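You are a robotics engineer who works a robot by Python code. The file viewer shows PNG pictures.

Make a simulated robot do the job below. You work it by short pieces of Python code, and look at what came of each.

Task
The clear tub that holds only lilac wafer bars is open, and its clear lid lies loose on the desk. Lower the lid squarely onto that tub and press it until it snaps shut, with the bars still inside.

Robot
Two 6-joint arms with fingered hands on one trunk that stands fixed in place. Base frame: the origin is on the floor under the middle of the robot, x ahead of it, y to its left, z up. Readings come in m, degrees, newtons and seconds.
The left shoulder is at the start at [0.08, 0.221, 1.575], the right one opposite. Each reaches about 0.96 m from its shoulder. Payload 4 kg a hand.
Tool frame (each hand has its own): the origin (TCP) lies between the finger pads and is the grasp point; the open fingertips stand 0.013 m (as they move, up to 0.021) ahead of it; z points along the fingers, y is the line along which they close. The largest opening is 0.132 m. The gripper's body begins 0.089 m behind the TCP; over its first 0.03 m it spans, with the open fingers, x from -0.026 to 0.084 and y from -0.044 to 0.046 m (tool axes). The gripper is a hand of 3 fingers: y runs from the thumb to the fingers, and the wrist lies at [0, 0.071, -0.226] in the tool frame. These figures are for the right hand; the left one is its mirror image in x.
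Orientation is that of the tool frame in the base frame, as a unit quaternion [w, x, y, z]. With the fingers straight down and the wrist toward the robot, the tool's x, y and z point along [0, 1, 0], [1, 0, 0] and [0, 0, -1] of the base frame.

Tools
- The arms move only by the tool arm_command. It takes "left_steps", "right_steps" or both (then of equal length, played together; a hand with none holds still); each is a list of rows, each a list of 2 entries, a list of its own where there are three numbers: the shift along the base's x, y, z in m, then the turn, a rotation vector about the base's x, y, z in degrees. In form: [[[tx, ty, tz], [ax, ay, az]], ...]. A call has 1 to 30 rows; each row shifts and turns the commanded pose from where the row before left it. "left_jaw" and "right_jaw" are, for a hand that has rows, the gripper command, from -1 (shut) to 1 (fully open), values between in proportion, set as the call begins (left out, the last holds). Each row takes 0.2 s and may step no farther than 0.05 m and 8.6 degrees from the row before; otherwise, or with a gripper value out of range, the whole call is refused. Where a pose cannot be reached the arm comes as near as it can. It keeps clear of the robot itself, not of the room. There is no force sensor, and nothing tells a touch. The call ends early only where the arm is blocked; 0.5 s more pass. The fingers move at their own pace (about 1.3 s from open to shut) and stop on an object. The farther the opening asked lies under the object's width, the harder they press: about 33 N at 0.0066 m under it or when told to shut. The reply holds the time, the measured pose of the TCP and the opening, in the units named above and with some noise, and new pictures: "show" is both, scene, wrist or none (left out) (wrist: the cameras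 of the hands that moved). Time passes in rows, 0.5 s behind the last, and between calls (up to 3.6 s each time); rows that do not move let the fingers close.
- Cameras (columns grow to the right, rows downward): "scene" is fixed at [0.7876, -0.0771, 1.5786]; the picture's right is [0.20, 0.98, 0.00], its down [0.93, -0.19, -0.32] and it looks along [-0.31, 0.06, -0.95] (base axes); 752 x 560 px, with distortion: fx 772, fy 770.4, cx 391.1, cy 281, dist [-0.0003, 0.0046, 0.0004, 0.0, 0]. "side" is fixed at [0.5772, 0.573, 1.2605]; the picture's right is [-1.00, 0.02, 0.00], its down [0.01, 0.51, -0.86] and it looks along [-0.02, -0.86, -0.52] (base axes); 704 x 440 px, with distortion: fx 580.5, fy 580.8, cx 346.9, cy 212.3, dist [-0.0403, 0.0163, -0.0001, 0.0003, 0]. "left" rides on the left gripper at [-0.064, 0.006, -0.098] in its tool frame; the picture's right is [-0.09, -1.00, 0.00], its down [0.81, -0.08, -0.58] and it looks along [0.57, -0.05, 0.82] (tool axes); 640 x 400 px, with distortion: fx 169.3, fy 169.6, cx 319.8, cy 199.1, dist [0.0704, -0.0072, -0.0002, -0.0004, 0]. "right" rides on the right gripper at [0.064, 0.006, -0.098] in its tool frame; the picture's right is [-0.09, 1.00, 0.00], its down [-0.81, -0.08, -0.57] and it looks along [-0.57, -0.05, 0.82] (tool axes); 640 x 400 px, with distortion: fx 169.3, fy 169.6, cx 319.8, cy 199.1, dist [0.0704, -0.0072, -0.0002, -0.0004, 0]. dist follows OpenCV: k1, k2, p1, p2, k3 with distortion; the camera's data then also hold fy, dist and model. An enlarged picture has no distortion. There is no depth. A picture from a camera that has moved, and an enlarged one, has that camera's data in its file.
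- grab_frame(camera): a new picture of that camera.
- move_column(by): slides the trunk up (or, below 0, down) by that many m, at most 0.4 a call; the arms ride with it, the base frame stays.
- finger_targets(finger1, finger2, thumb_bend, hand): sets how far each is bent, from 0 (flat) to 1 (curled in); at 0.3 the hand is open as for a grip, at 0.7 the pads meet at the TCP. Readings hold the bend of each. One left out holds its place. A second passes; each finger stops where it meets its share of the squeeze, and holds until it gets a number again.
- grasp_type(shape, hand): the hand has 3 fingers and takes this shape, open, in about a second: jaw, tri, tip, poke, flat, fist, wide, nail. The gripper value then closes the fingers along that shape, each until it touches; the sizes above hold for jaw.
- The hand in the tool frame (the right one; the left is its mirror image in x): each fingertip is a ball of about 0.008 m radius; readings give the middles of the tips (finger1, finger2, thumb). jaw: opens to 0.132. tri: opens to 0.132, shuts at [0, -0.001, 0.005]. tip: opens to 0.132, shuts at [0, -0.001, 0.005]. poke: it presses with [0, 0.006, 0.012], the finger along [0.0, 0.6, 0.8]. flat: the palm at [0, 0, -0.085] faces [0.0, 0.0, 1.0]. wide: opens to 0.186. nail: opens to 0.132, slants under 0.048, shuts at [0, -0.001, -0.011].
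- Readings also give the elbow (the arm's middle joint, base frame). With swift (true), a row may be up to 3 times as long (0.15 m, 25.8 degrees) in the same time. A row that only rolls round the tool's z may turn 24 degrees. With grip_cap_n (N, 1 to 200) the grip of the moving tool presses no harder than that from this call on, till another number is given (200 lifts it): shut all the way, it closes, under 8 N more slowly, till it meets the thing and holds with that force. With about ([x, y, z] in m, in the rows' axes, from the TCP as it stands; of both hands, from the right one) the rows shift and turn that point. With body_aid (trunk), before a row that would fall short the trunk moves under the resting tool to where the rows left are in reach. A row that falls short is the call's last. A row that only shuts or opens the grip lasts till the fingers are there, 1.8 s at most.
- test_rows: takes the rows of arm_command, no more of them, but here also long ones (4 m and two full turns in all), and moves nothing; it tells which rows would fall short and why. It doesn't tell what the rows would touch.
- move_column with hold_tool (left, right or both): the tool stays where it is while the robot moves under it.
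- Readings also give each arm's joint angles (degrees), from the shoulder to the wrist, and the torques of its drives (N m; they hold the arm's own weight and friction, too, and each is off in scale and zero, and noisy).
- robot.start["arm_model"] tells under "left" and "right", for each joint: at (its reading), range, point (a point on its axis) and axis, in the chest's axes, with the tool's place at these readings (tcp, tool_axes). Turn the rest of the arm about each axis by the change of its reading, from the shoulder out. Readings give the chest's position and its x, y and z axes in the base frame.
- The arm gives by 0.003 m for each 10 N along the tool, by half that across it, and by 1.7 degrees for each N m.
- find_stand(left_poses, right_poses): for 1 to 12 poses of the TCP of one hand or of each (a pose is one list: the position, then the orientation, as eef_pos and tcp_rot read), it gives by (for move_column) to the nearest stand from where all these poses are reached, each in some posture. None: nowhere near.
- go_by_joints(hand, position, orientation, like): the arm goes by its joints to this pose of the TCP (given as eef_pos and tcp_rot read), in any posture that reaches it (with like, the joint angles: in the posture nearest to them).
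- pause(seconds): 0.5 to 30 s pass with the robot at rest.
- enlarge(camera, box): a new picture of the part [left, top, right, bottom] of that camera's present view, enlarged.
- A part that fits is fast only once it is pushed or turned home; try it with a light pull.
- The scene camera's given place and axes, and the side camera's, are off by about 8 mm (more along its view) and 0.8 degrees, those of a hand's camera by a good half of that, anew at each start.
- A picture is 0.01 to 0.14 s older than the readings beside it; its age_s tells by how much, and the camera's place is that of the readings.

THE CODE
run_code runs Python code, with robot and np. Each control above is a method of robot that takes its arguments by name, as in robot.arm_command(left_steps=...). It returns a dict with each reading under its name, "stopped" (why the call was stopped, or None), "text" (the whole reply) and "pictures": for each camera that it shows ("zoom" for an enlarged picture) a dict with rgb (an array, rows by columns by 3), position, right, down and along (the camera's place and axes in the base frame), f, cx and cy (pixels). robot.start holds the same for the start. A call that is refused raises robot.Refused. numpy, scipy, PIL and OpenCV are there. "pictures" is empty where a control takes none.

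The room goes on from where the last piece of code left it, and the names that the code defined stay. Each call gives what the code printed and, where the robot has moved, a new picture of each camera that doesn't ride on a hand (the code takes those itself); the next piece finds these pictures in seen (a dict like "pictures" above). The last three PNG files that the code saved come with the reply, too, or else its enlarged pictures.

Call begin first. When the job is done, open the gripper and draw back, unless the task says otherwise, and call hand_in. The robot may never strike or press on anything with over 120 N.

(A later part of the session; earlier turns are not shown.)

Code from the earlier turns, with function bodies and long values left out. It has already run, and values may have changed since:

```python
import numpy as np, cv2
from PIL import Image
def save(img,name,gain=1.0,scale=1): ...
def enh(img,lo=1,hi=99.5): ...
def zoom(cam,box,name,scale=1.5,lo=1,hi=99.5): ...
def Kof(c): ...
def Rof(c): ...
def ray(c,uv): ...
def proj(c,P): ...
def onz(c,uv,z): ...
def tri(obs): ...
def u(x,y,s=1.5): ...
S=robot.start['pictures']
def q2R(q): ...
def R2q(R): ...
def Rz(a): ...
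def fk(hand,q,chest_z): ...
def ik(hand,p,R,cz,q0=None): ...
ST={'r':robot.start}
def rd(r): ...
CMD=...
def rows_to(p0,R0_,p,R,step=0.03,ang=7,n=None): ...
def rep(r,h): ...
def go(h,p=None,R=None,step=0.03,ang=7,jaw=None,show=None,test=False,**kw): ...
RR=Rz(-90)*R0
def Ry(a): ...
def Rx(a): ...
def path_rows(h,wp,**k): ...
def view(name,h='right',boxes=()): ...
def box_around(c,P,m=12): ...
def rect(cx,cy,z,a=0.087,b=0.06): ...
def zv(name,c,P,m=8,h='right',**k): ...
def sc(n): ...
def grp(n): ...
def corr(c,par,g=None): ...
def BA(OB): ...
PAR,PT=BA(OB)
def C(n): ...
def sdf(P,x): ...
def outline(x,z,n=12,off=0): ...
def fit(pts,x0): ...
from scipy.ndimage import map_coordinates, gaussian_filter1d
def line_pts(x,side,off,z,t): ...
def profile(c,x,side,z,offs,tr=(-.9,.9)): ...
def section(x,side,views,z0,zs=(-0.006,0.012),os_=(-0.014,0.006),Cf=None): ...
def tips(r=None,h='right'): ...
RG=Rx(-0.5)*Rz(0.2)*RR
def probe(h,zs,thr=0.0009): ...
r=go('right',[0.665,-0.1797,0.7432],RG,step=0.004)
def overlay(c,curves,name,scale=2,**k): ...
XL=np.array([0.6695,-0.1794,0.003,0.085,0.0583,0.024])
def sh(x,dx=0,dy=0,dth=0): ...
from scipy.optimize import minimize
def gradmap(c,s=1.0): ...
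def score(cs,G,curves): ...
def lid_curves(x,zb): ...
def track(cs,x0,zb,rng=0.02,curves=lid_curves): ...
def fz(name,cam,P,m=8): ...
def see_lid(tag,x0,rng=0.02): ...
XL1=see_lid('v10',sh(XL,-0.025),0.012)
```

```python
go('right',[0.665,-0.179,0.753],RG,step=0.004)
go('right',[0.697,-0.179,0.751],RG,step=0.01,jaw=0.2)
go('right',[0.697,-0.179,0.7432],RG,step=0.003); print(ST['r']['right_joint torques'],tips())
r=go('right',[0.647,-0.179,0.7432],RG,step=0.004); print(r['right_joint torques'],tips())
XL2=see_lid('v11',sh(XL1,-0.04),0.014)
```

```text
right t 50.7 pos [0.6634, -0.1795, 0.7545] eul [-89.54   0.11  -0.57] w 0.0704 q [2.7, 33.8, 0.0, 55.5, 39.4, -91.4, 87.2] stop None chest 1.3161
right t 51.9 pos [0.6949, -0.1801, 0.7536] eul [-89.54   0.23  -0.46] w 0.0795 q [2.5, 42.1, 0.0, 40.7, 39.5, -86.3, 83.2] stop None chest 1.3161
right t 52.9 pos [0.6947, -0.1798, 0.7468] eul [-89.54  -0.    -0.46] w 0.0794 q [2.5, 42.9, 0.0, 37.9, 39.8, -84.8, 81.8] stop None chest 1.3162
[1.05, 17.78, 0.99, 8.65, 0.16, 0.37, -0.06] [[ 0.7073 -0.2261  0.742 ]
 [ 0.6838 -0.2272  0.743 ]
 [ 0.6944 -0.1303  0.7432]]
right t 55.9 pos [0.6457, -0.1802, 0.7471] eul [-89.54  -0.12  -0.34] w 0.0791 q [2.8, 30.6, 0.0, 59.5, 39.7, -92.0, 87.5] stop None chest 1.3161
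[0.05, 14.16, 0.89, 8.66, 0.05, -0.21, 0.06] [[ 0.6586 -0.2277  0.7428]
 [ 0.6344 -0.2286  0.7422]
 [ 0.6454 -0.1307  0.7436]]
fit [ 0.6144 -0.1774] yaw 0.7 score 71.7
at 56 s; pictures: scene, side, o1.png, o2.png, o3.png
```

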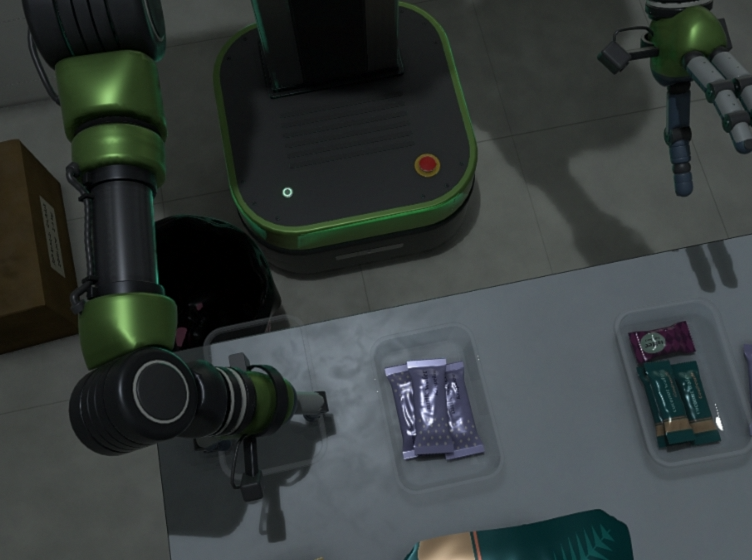

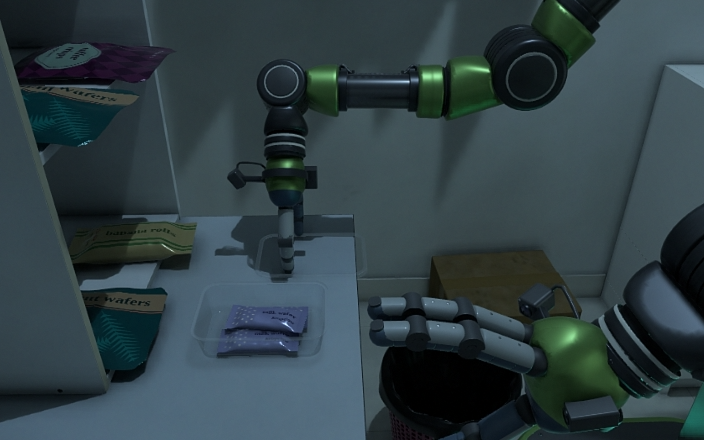

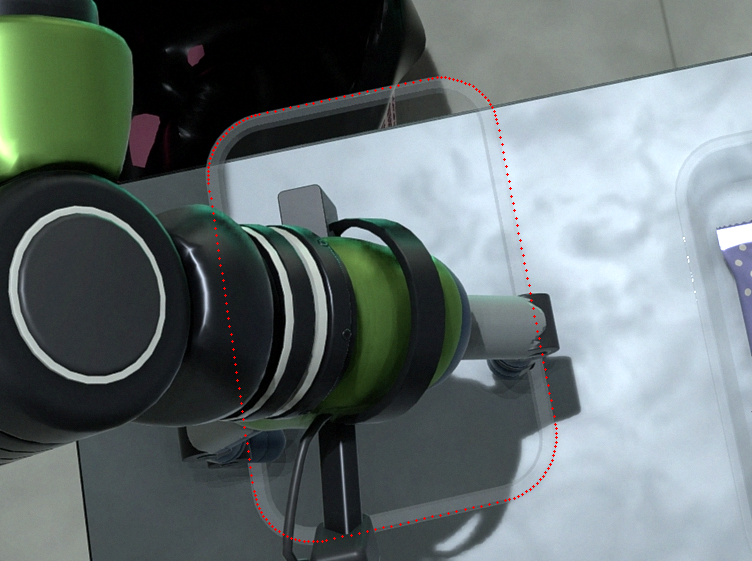

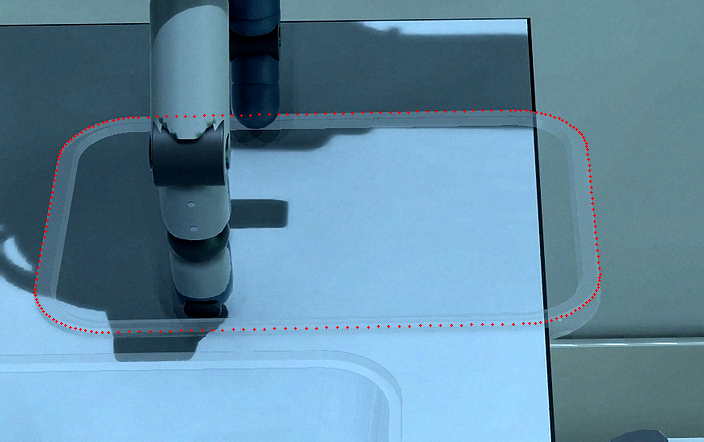

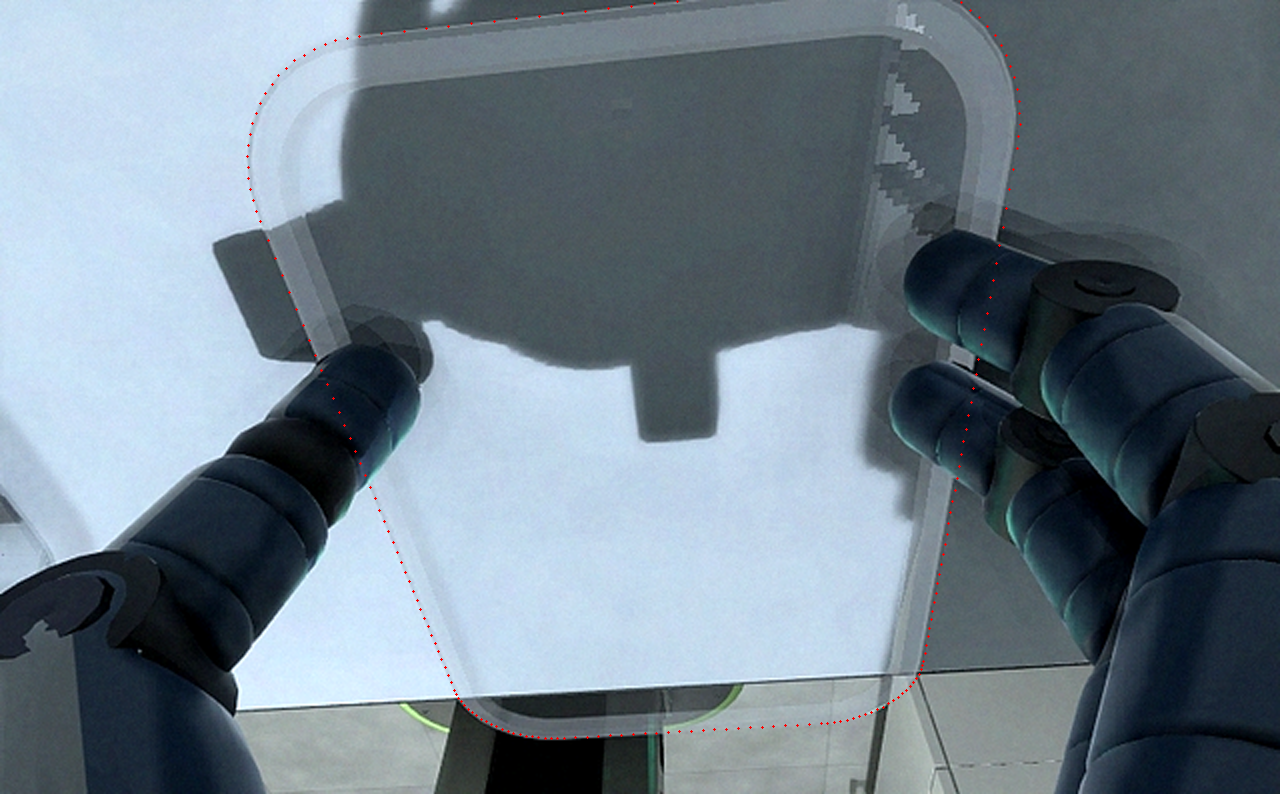

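```python
def stroke(xl,d,tag,ratio=0.6):
    p=CMD['right'][0]; go('right',[p[0],p[1],0.753],RG,step=0.004)
    x0=xl[0]+0.055; y=xl[1]
    go('right',[x0,y,0.751],RG,step=0.01)
    go('right',[x0,y,0.7432],RG,step=0.003); print(ST['r']['right_joint torques'],tips()[:,2])
    r=go('right',[x0-d,y,0.7432],RG,step=0.004); print(r['right_joint torques'],tips()[:,2])
    return see_lid(tag,sh(xl,-d*0.7),d*0.32)
XL3=stroke(XL2,0.045,'v12')
```

```text
right t 56.8 pos [0.6451, -0.1792, 0.7544] eul [-89.54   0.11  -0.57] w 0.0788 q [2.8, 30.3, 0.0, 61.5, 39.5, -93.3, 88.6] stop None chest 1.3161
right t 58.0 pos [0.6663, -0.1787, 0.7524] eul [-89.54   0.11  -0.46] w 0.0788 q [2.5, 34.9, 0.0, 53.4, 39.4, -90.5, 86.7] stop None chest 1.3161
right t 58.9 pos [0.6688, -0.1778, 0.747] eul [-89.66  -0.    -0.34] w 0.0789 q [2.6, 35.4, 0.0, 51.4, 39.6, -89.3, 85.6] stop None chest 1.3162
[1.23, 16.65, 1.0, 8.83, 0.14, 0.33, -0.07] [0.7427 0.7421 0.7424]
right t 61.8 pos [0.6224, -0.1775, 0.7466] eul [-89.66  -0.    -0.34] w 0.0791 q [2.7, 26.0, 0.0, 67.0, 39.7, -94.2, 89.4] stop None chest 1.3161
[0.85, 13.25, 0.96, 9.34, 0.13, -0.1, 0.04] [0.7423 0.7417 0.742 ]
fit [ 0.5853 -0.1779] yaw 1.2 score 67.4
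at 62 s; pictures: scene, side, o1.png, o2.png, o3.png
```

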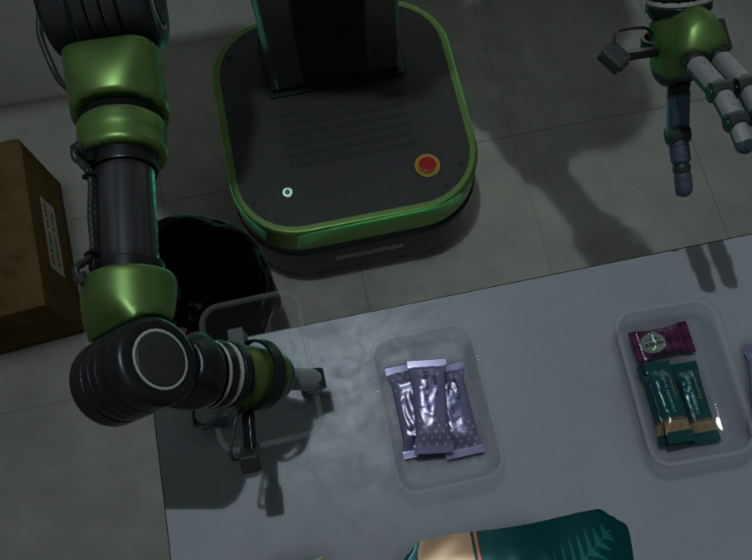

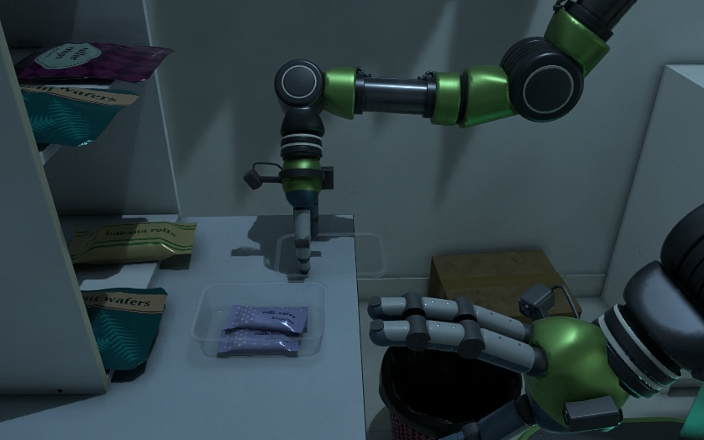

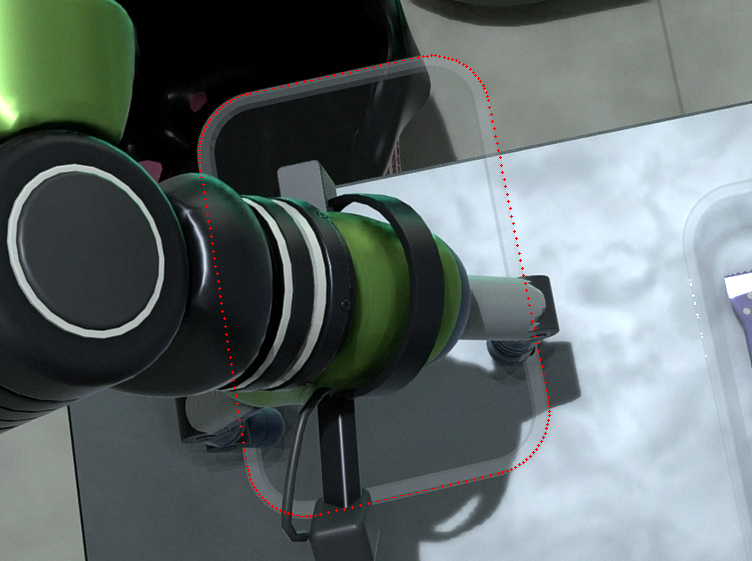

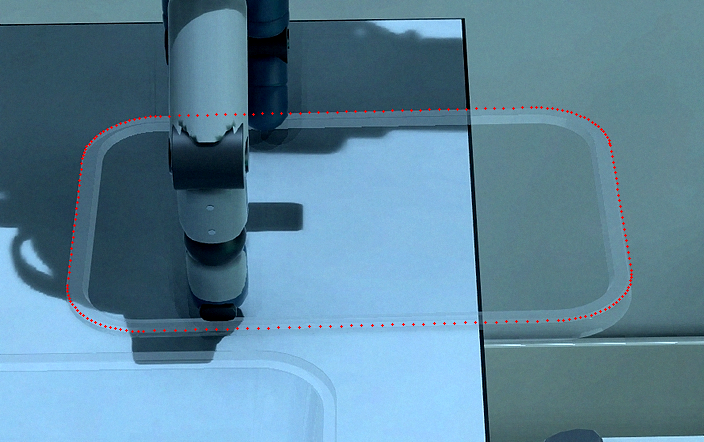

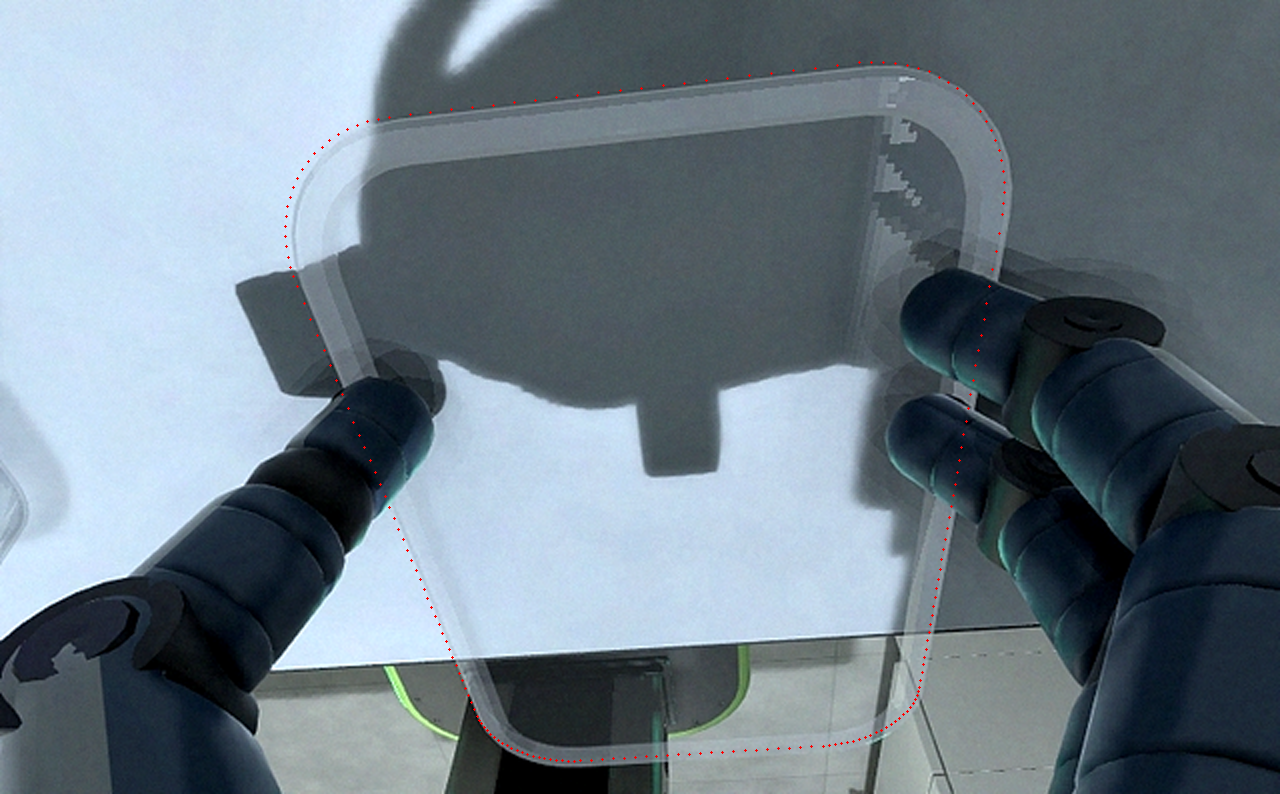

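```python
p=CMD['right'][0].copy(); r=go('right',p+[-0.034,0,0],RG,step=0.004); print(r['right_joint torques'],tips()[:,2])
XL4=see_lid('v13',sh(XL3,-0.025),0.011)
```

```text
right t 64.1 pos [0.5897, -0.177, 0.7468] eul [-89.54  -0.    -0.46] w 0.0778 q [2.9, 20.1, 0.0, 75.9, 39.8, -96.6, 91.3] stop None chest 1.3161
[0.6, 12.07, 0.9, 9.3, 0.2, -0.15, -0.08] [0.7426 0.7429 0.7424]
fit [ 0.5558 -0.1784] yaw 0.99 score 71.1
at 64 s; pictures: scene, side, o1.png, o2.png, o3.png
```

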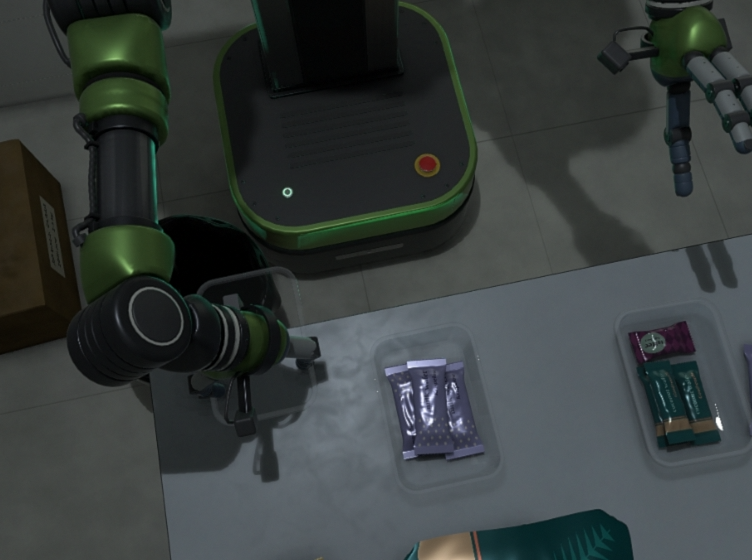

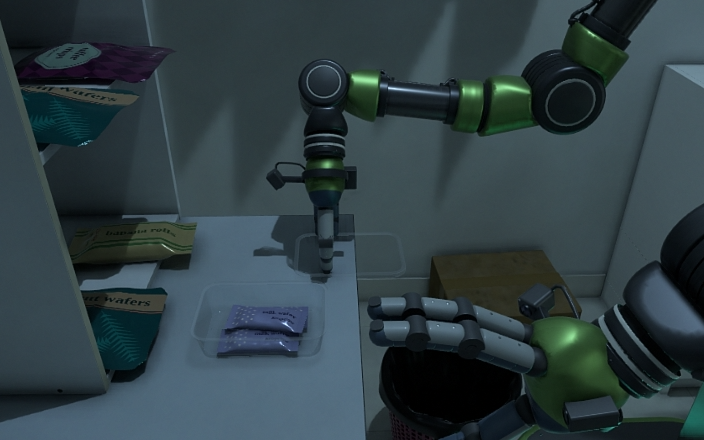

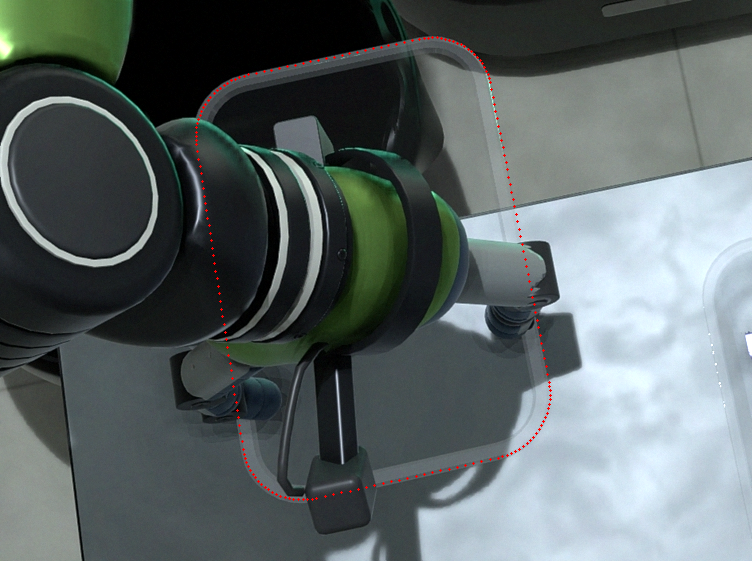

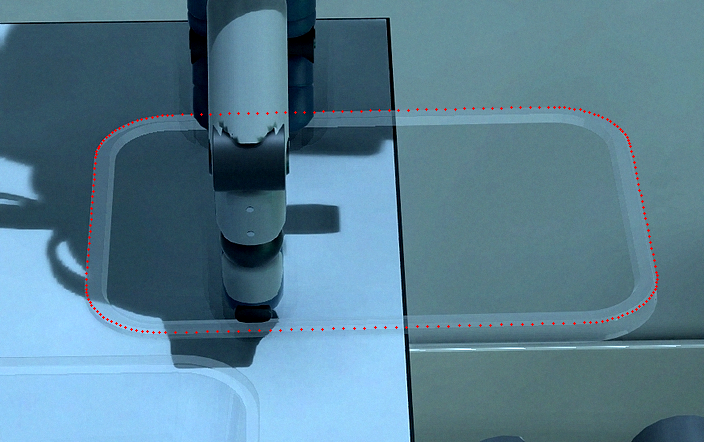

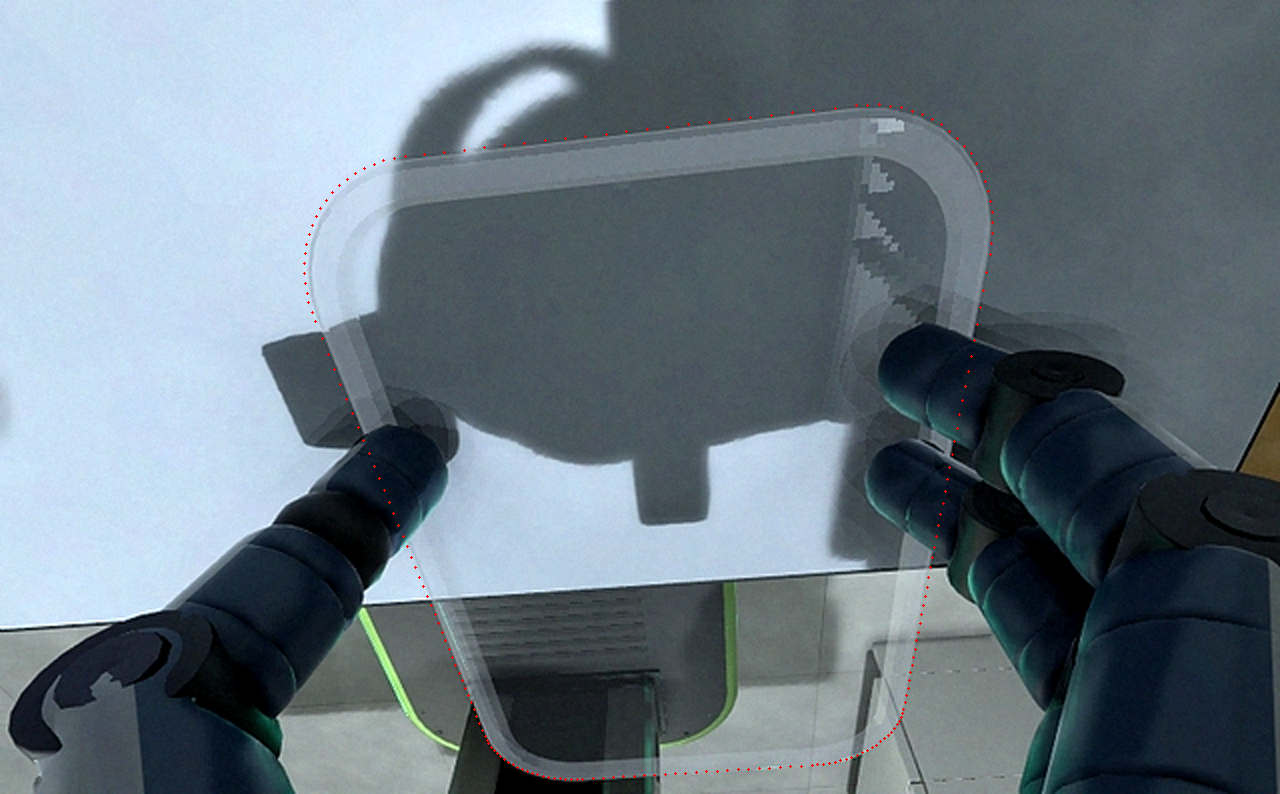

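```python
p=CMD['right'][0].copy(); r=go('right',p+[0.006,0,0],RG,step=0.002)
p=CMD['right'][0].copy(); r=go('right',p+[0,0,0.006],RG,step=0.001)
r=go('right',p+[0,0,0.022],RG,step=0.005)
rd(robot.pause(seconds=0.6))
XL5=see_lid('v14',sh(XL4,0.004),0.006)
```

```text
right t 65.5 pos [0.5934, -0.1772, 0.7479] eul [-89.54   0.11  -0.23] w 0.0812 q [2.9, 21.0, 0.0, 74.5, 39.9, -96.4, 90.9] stop None chest 1.3137
right t 67.3 pos [0.5933, -0.1774, 0.7505] eul [-89.54  -0.    -0.57] w 0.0789 q [2.8, 20.9, 0.0, 75.7, 39.7, -97.1, 91.7] stop None chest 1.3142
right t 68.4 pos [0.5928, -0.177, 0.7665] eul [-89.54  -0.    -0.46] w 0.0789 q [2.8, 20.9, 0.0, 78.1, 40.0, -99.0, 93.3] stop None chest 1.3142
fit [ 0.5588 -0.1767] yaw 2.32 score 69.8
at 69 s; pictures: scene, side, o1.png, o2.png, o3.png
```

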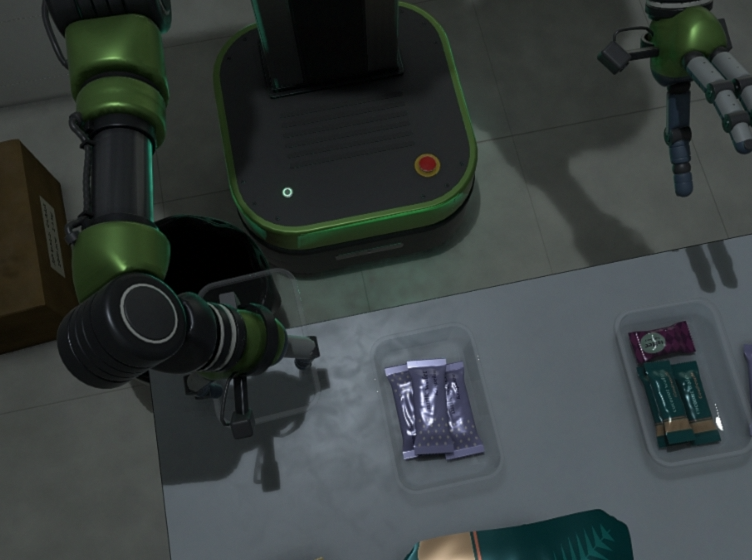

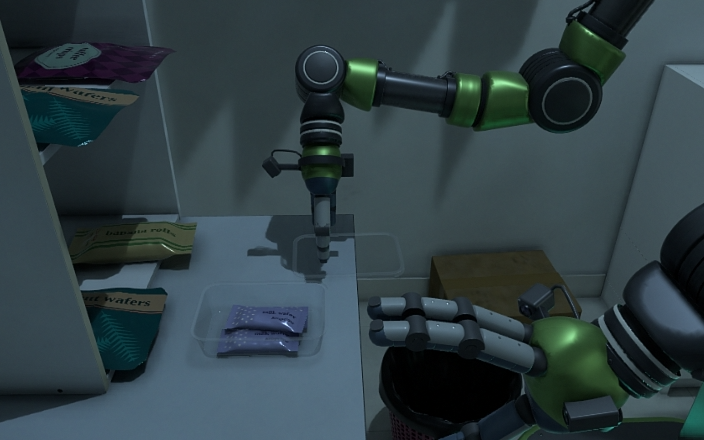

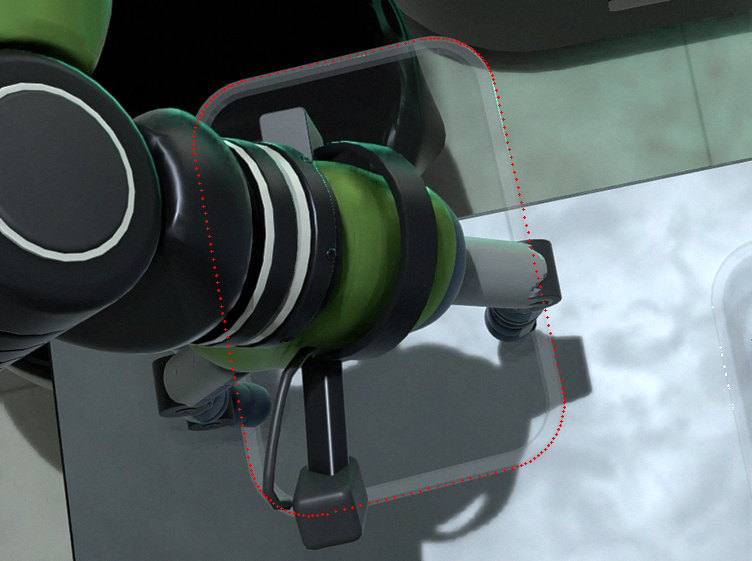

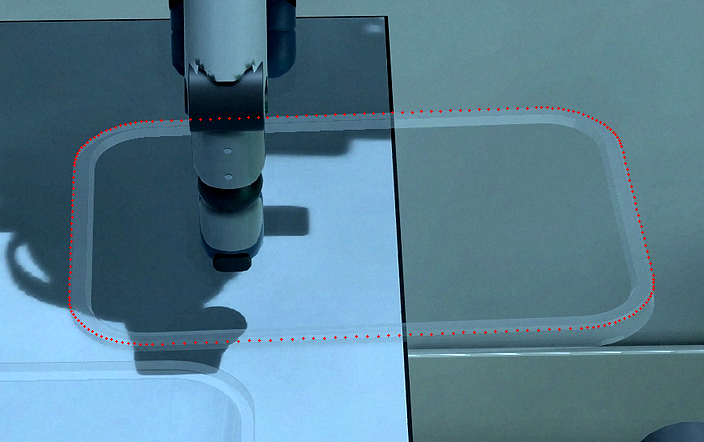

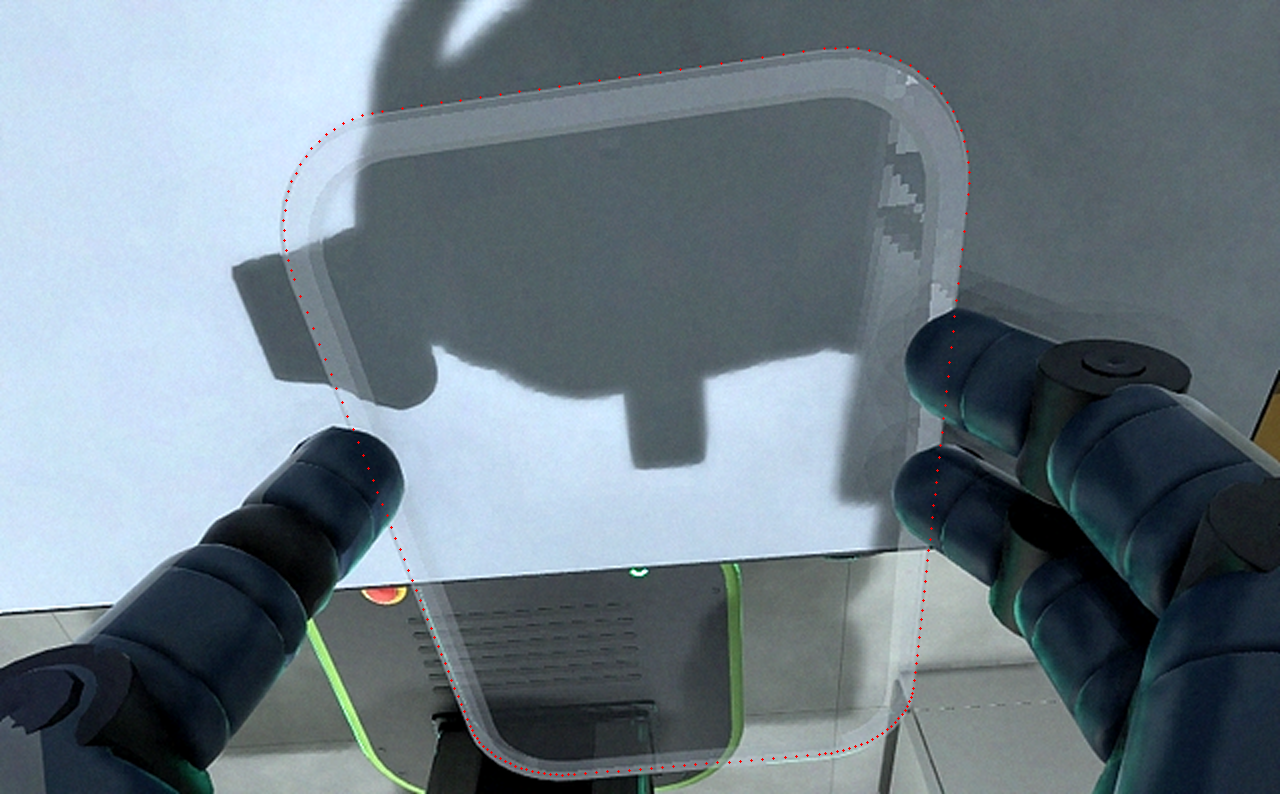

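```python
def meas(h='right'): r=ST['r']; return np.array(r[h+'_eef_pos']),q2R(r[h+'_tcp_rot'])
def servo(p,R,h='right',n=2,tol=0.0006,**k):
    for i in range(n):
        pm,Rm=meas(h); dp=np.array(p)-pm; dR=R*Rm.inv()
        if np.abs(dp).max()<tol and dR.magnitude()<np.radians(0.25): break
        go(h,CMD[h][0]+dp,dR*CMD[h][1],**k)
RG2=Rx(-0.5)*Rz(2.3)*RR
go('right',[0.56,-0.178,0.768],RG2,jaw=1.0,step=0.01)
go('right',[0.523,-0.178,0.755],RG2,step=0.008)
servo([0.521,-0.1785,0.752],RG2,step=0.004)
print(tips())
XL6=see_lid('v15',XL5,0.003)
c=view('v15')
```

```text
right t 70.6 pos [0.5573, -0.1789, 0.77] eul [-87.48   0.1   -0.58] w 0.1312 q [3.1, 15.5, 0.0, 86.4, 40.4, -102.6, 93.5] stop None chest 1.3142
right t 71.9 pos [0.521, -0.1779, 0.7571] eul [-87.48  -0.01  -0.57] w 0.1312 q [3.4, 9.6, 0.0, 92.2, 40.4, -102.7, 93.2] stop None chest 1.315
right t 72.7 pos [0.5202, -0.1794, 0.7525] eul [-87.59   0.1   -0.46] w 0.1312 q [3.5, 9.7, 0.0, 91.3, 40.3, -102.1, 92.6] stop None chest 1.315
right t 73.5 pos [0.523, -0.1776, 0.7525] eul [-88.28  -0.01  -0.57] w 0.1312 q [3.3, 9.7, 0.0, 91.2, 40.3, -101.7, 93.1] stop None chest 1.315
[[ 0.5358 -0.2509  0.7484]
 [ 0.5137 -0.2511  0.7476]
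 [ 0.5205 -0.1023  0.7474]]
fit [ 0.5588 -0.1766] yaw 2.26 score 61.5
at 73 s; pictures: scene, side, o2.png, o3.png, v15.png
```

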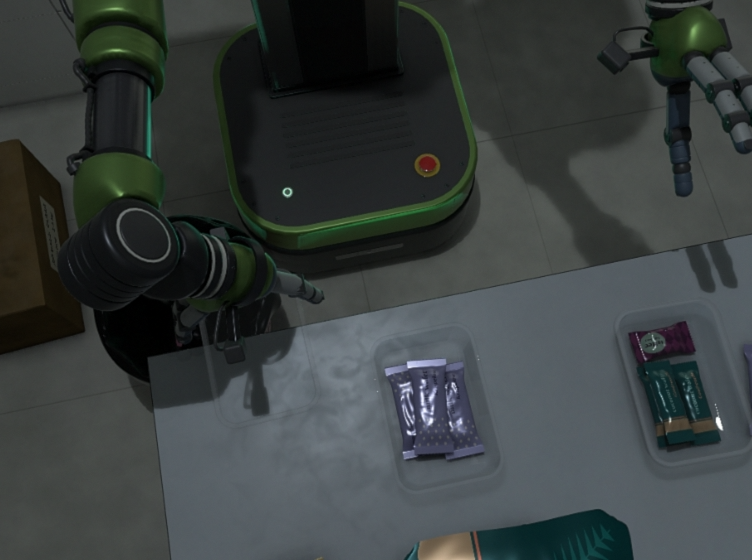

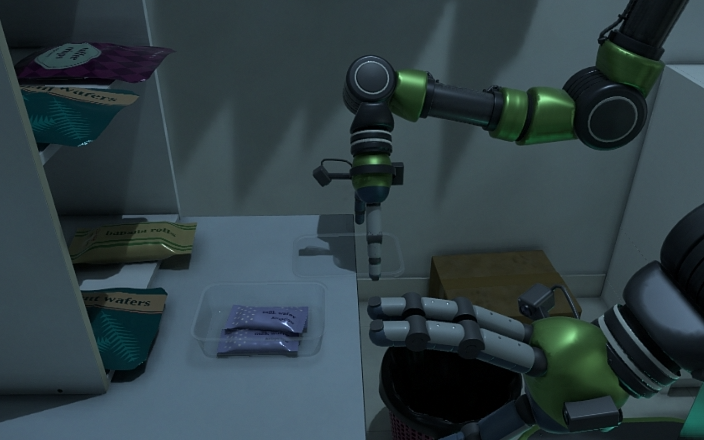

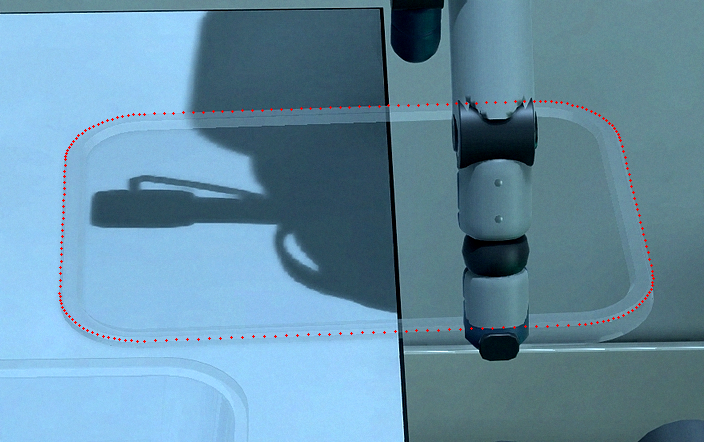

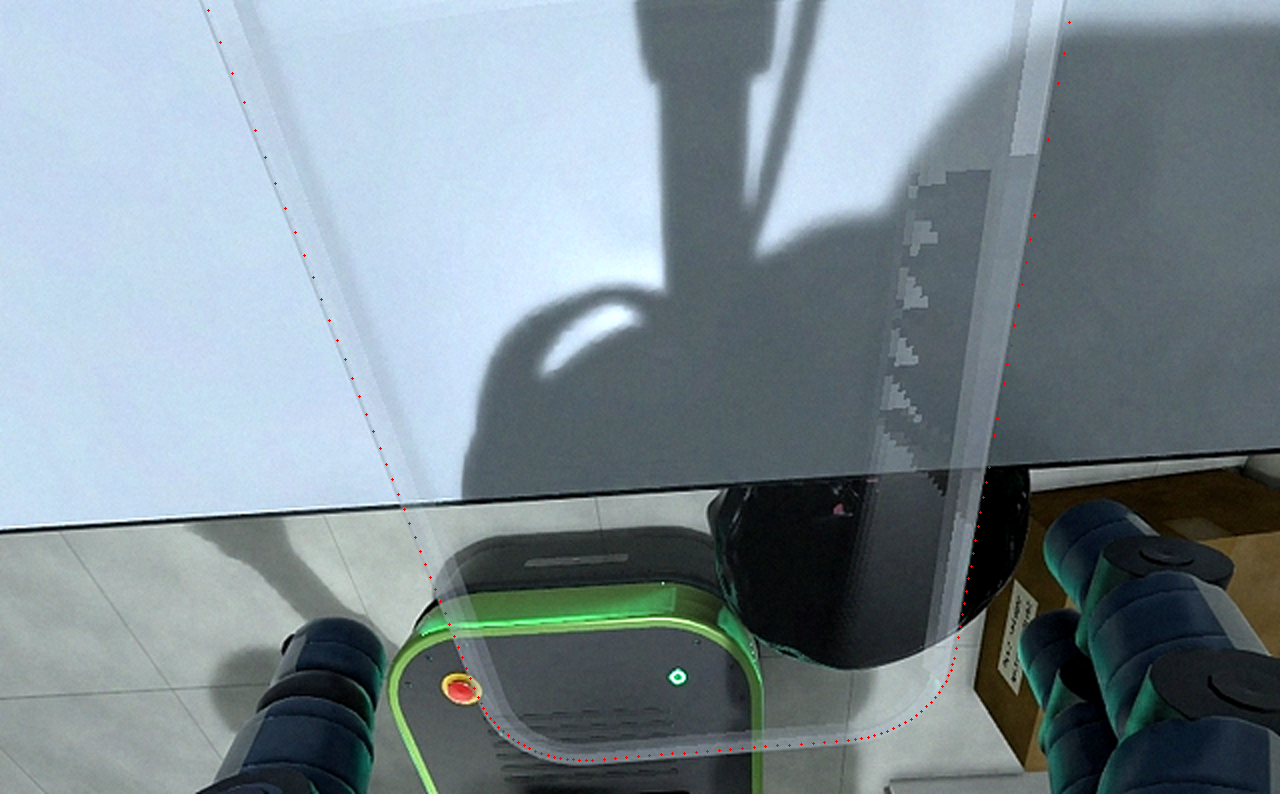

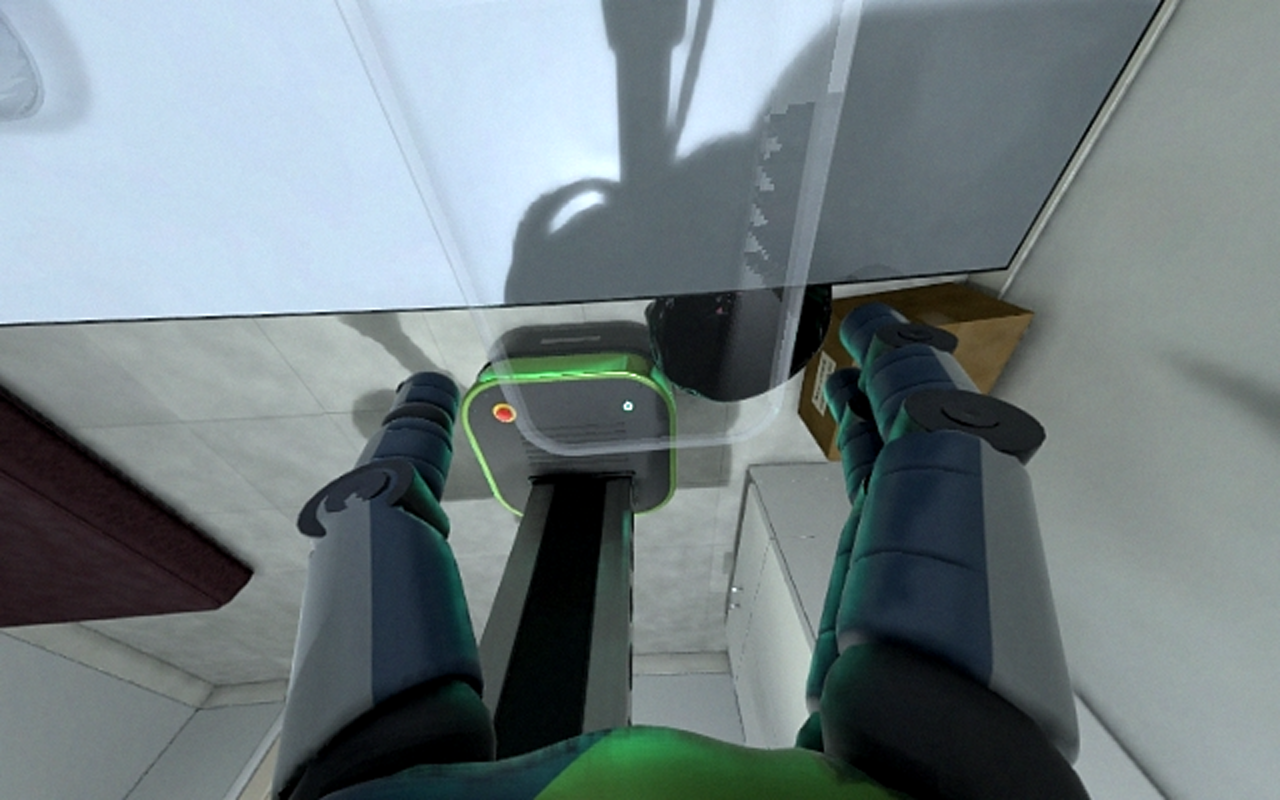

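```python
go('right',CMD['right'][0]+[-0.004,-0.0007,-0.004],Rz(0.4)*CMD['right'][1],step=0.003)
print(tips())
go('right',CMD['right'][0]+[0,0,-(meas()[0][2]-0.734)],step=0.003)
print(tips(),ST['r']['right_joint torques'])
r=go('right',jaw=0.88); r=rd(robot.pause(seconds=0.5)); rep(r,'right'); print(tips())
c=view('v16',boxes=[[190,130,330,217],[360,110,500,197]])
zoom('side',[290,220,420,300],'sl2')
```

```text
right t 74.3 pos [0.5169, -0.1773, 0.7466] eul [-87.71   0.1   -0.58] w 0.1312 q [3.4, 9.1, 0.0, 91.3, 40.2, -101.7, 92.3] stop None chest 1.315
[[ 0.5304 -0.2505  0.7425]
 [ 0.5083 -0.2509  0.7418]
 [ 0.5137 -0.102   0.7415]]
right t 75.6 pos [0.5175, -0.179, 0.7353] eul [-87.71   0.1   -0.58] w 0.1312 q [3.4, 9.0, 0.0, 89.4, 40.0, -100.2, 91.0] stop None chest 1.315
[[ 0.531  -0.2522  0.7312]
 [ 0.5089 -0.2526  0.7305]
 [ 0.5143 -0.1037  0.7302]] [0.44, 10.79, 0.81, 10.24, 0.33, 0.23, -0.08]
right t 77.1 pos [0.5172, -0.1789, 0.7353] eul [-87.71   0.1   -0.58] w 0.1234 q [3.4, 9.0, 0.0, 89.4, 40.0, -100.2, 91.0] stop None chest 1.315
right t 77.6 pos [0.5172, -0.1789, 0.7353] eul [-87.71   0.1   -0.58] w 0.1242 q [3.4, 9.0, 0.0, 89.4, 40.0, -100.2, 91.0] stop None chest 1.315
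[[ 0.5317 -0.2474  0.7309]
 [ 0.5077 -0.2495  0.7297]
 [ 0.5139 -0.1079  0.7302]]
sl2 (442, 704, 3) 3139.2 308.2 -37.5
at 78 s; pictures: scene, side, v16z0.png, v16z1.png, sl2.png
```

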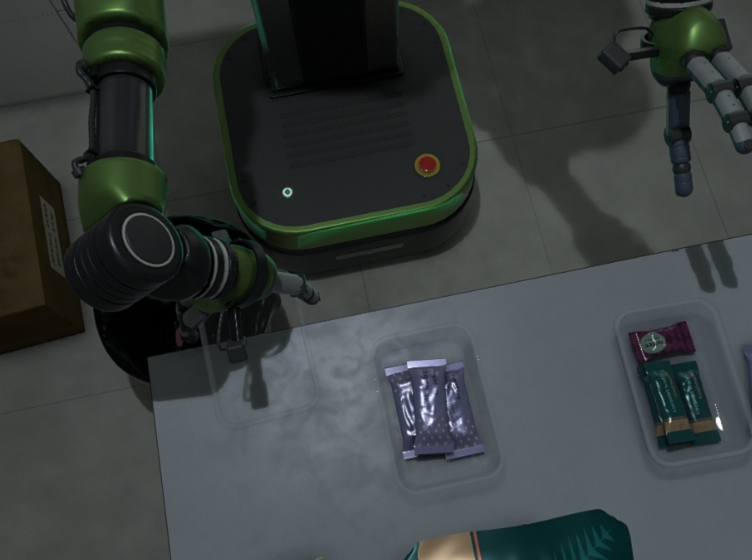

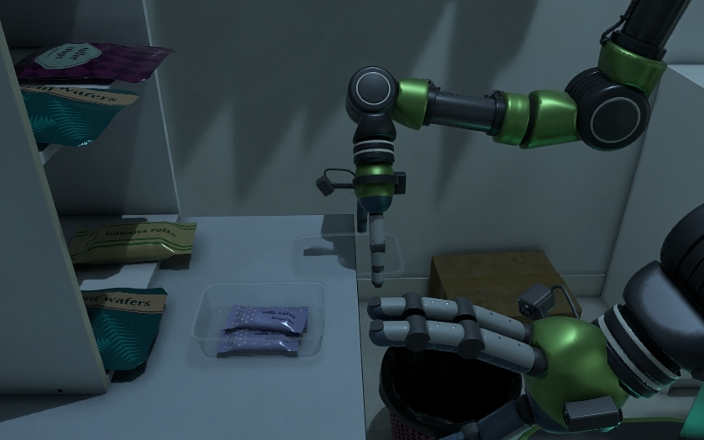

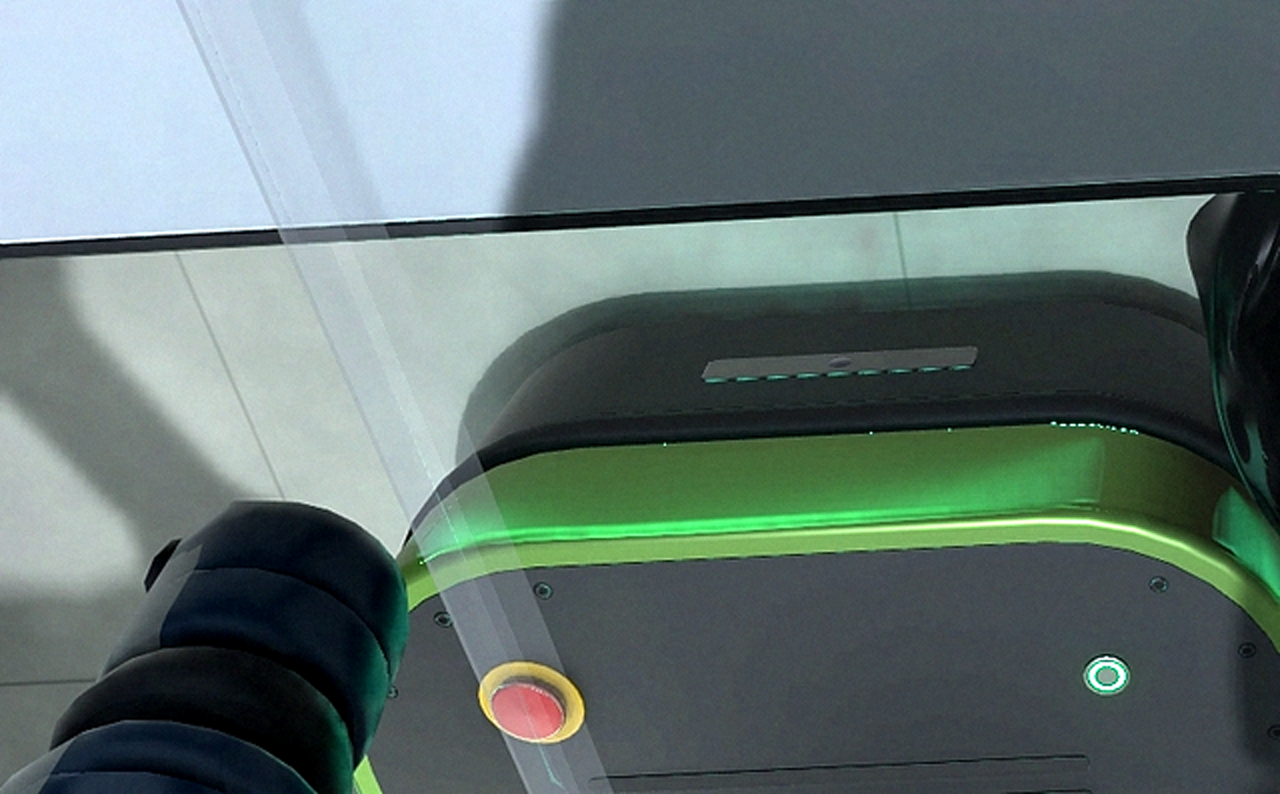

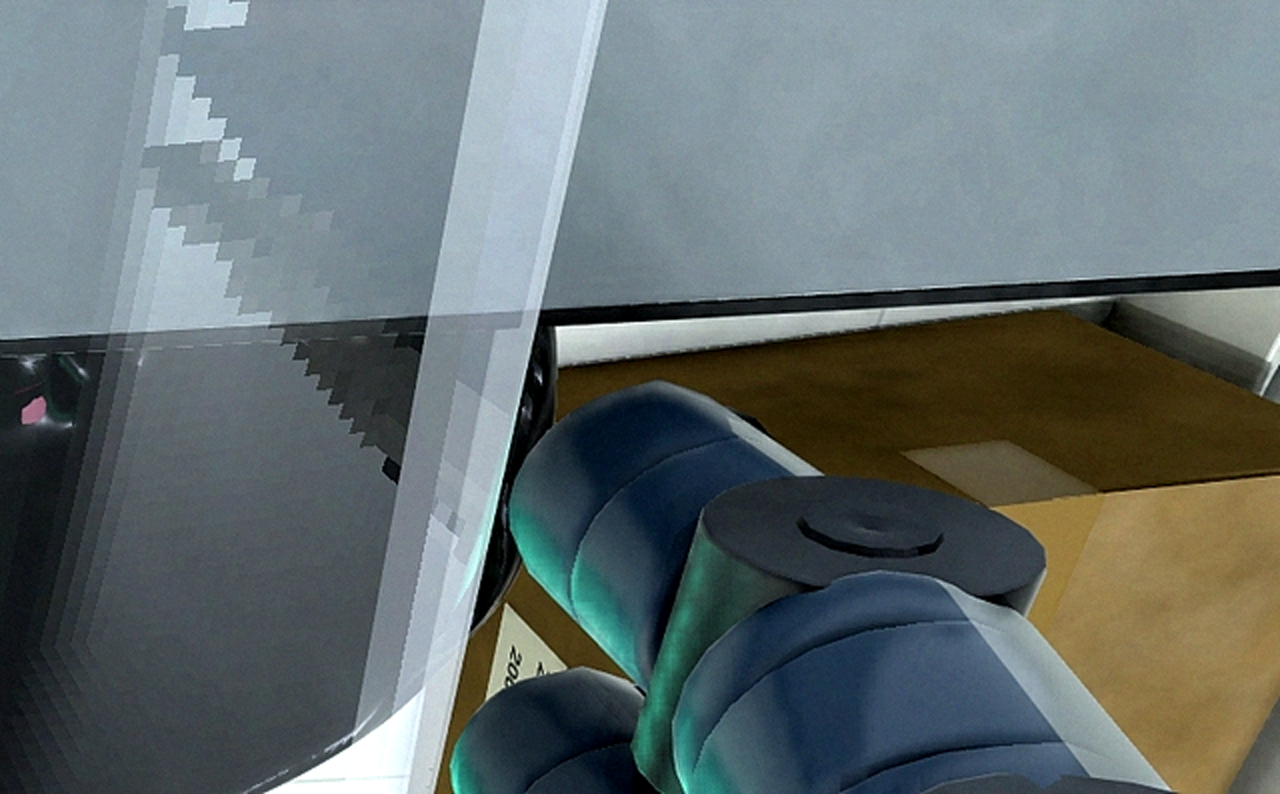

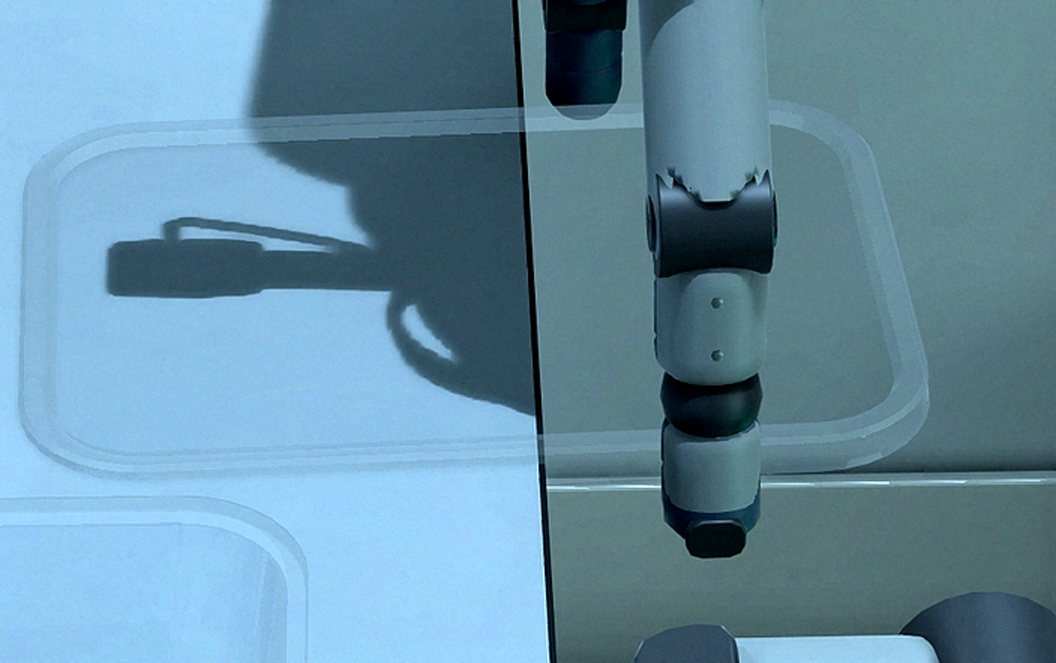

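```python
go('right',CMD['right'][0]+[0.001,0,-0.0015]); print(tips())
r=rd(robot.arm_command(right_steps=[[[0,0,0],[0,0,0]]]*8,right_jaw=0.55,grip_cap_n=7)); rep(r,'right'); print(tips(),r['right_bend'],r['right_joint torques'])
r=rd(robot.pause(seconds=1.0)); rep(r,'right'); print(tips(),r['right_bend'],r['right_joint torques'])
c=view('v17',boxes=[[190,130,330,217],[360,110,500,197]])
zoom('side',[290,220,420,300],'sl2')
```

```text
right t 78.1 pos [0.5186, -0.1797, 0.7346] eul [-87.71   0.1   -0.58] w 0.1241 q [3.4, 9.1, 0.0, 89.0, 39.9, -100.0, 90.8] stop None chest 1.315
[[ 0.5331 -0.2482  0.7302]
 [ 0.5091 -0.2503  0.729 ]
 [ 0.5153 -0.1087  0.7295]]
right t 80.0 pos [0.5187, -0.1797, 0.7346] eul [-87.71   0.1   -0.58] w 0.1157 q [3.4, 9.1, 0.0, 89.0, 39.9, -100.0, 90.8] stop None chest 1.315
[[ 0.5334 -0.2439  0.7297]
 [ 0.5089 -0.2452  0.7293]
 [ 0.5163 -0.1147  0.7294]] [0.36, 0.36, 0.35] [0.67, 11.16, 1.0, 10.75, 0.41, 0.21, -0.05]
right t 81.0 pos [0.5187, -0.1797, 0.7346] eul [-87.71   0.1   -0.58] w 0.1157 q [3.4, 9.1, 0.0, 89.0, 39.9, -100.0, 90.8] stop None chest 1.315
[[ 0.5334 -0.2439  0.7297]
 [ 0.5089 -0.2452  0.7293]
 [ 0.5163 -0.1147  0.7294]] [0.36, 0.36, 0.35] [0.54, 11.07, 0.99, 10.66, 0.4, 0.22, -0.08]
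sl2 (442, 704, 3) 3139.2 308.2 -37.5
at 81 s; pictures: scene, side, v17z0.png, v17z1.png, sl2.png
```

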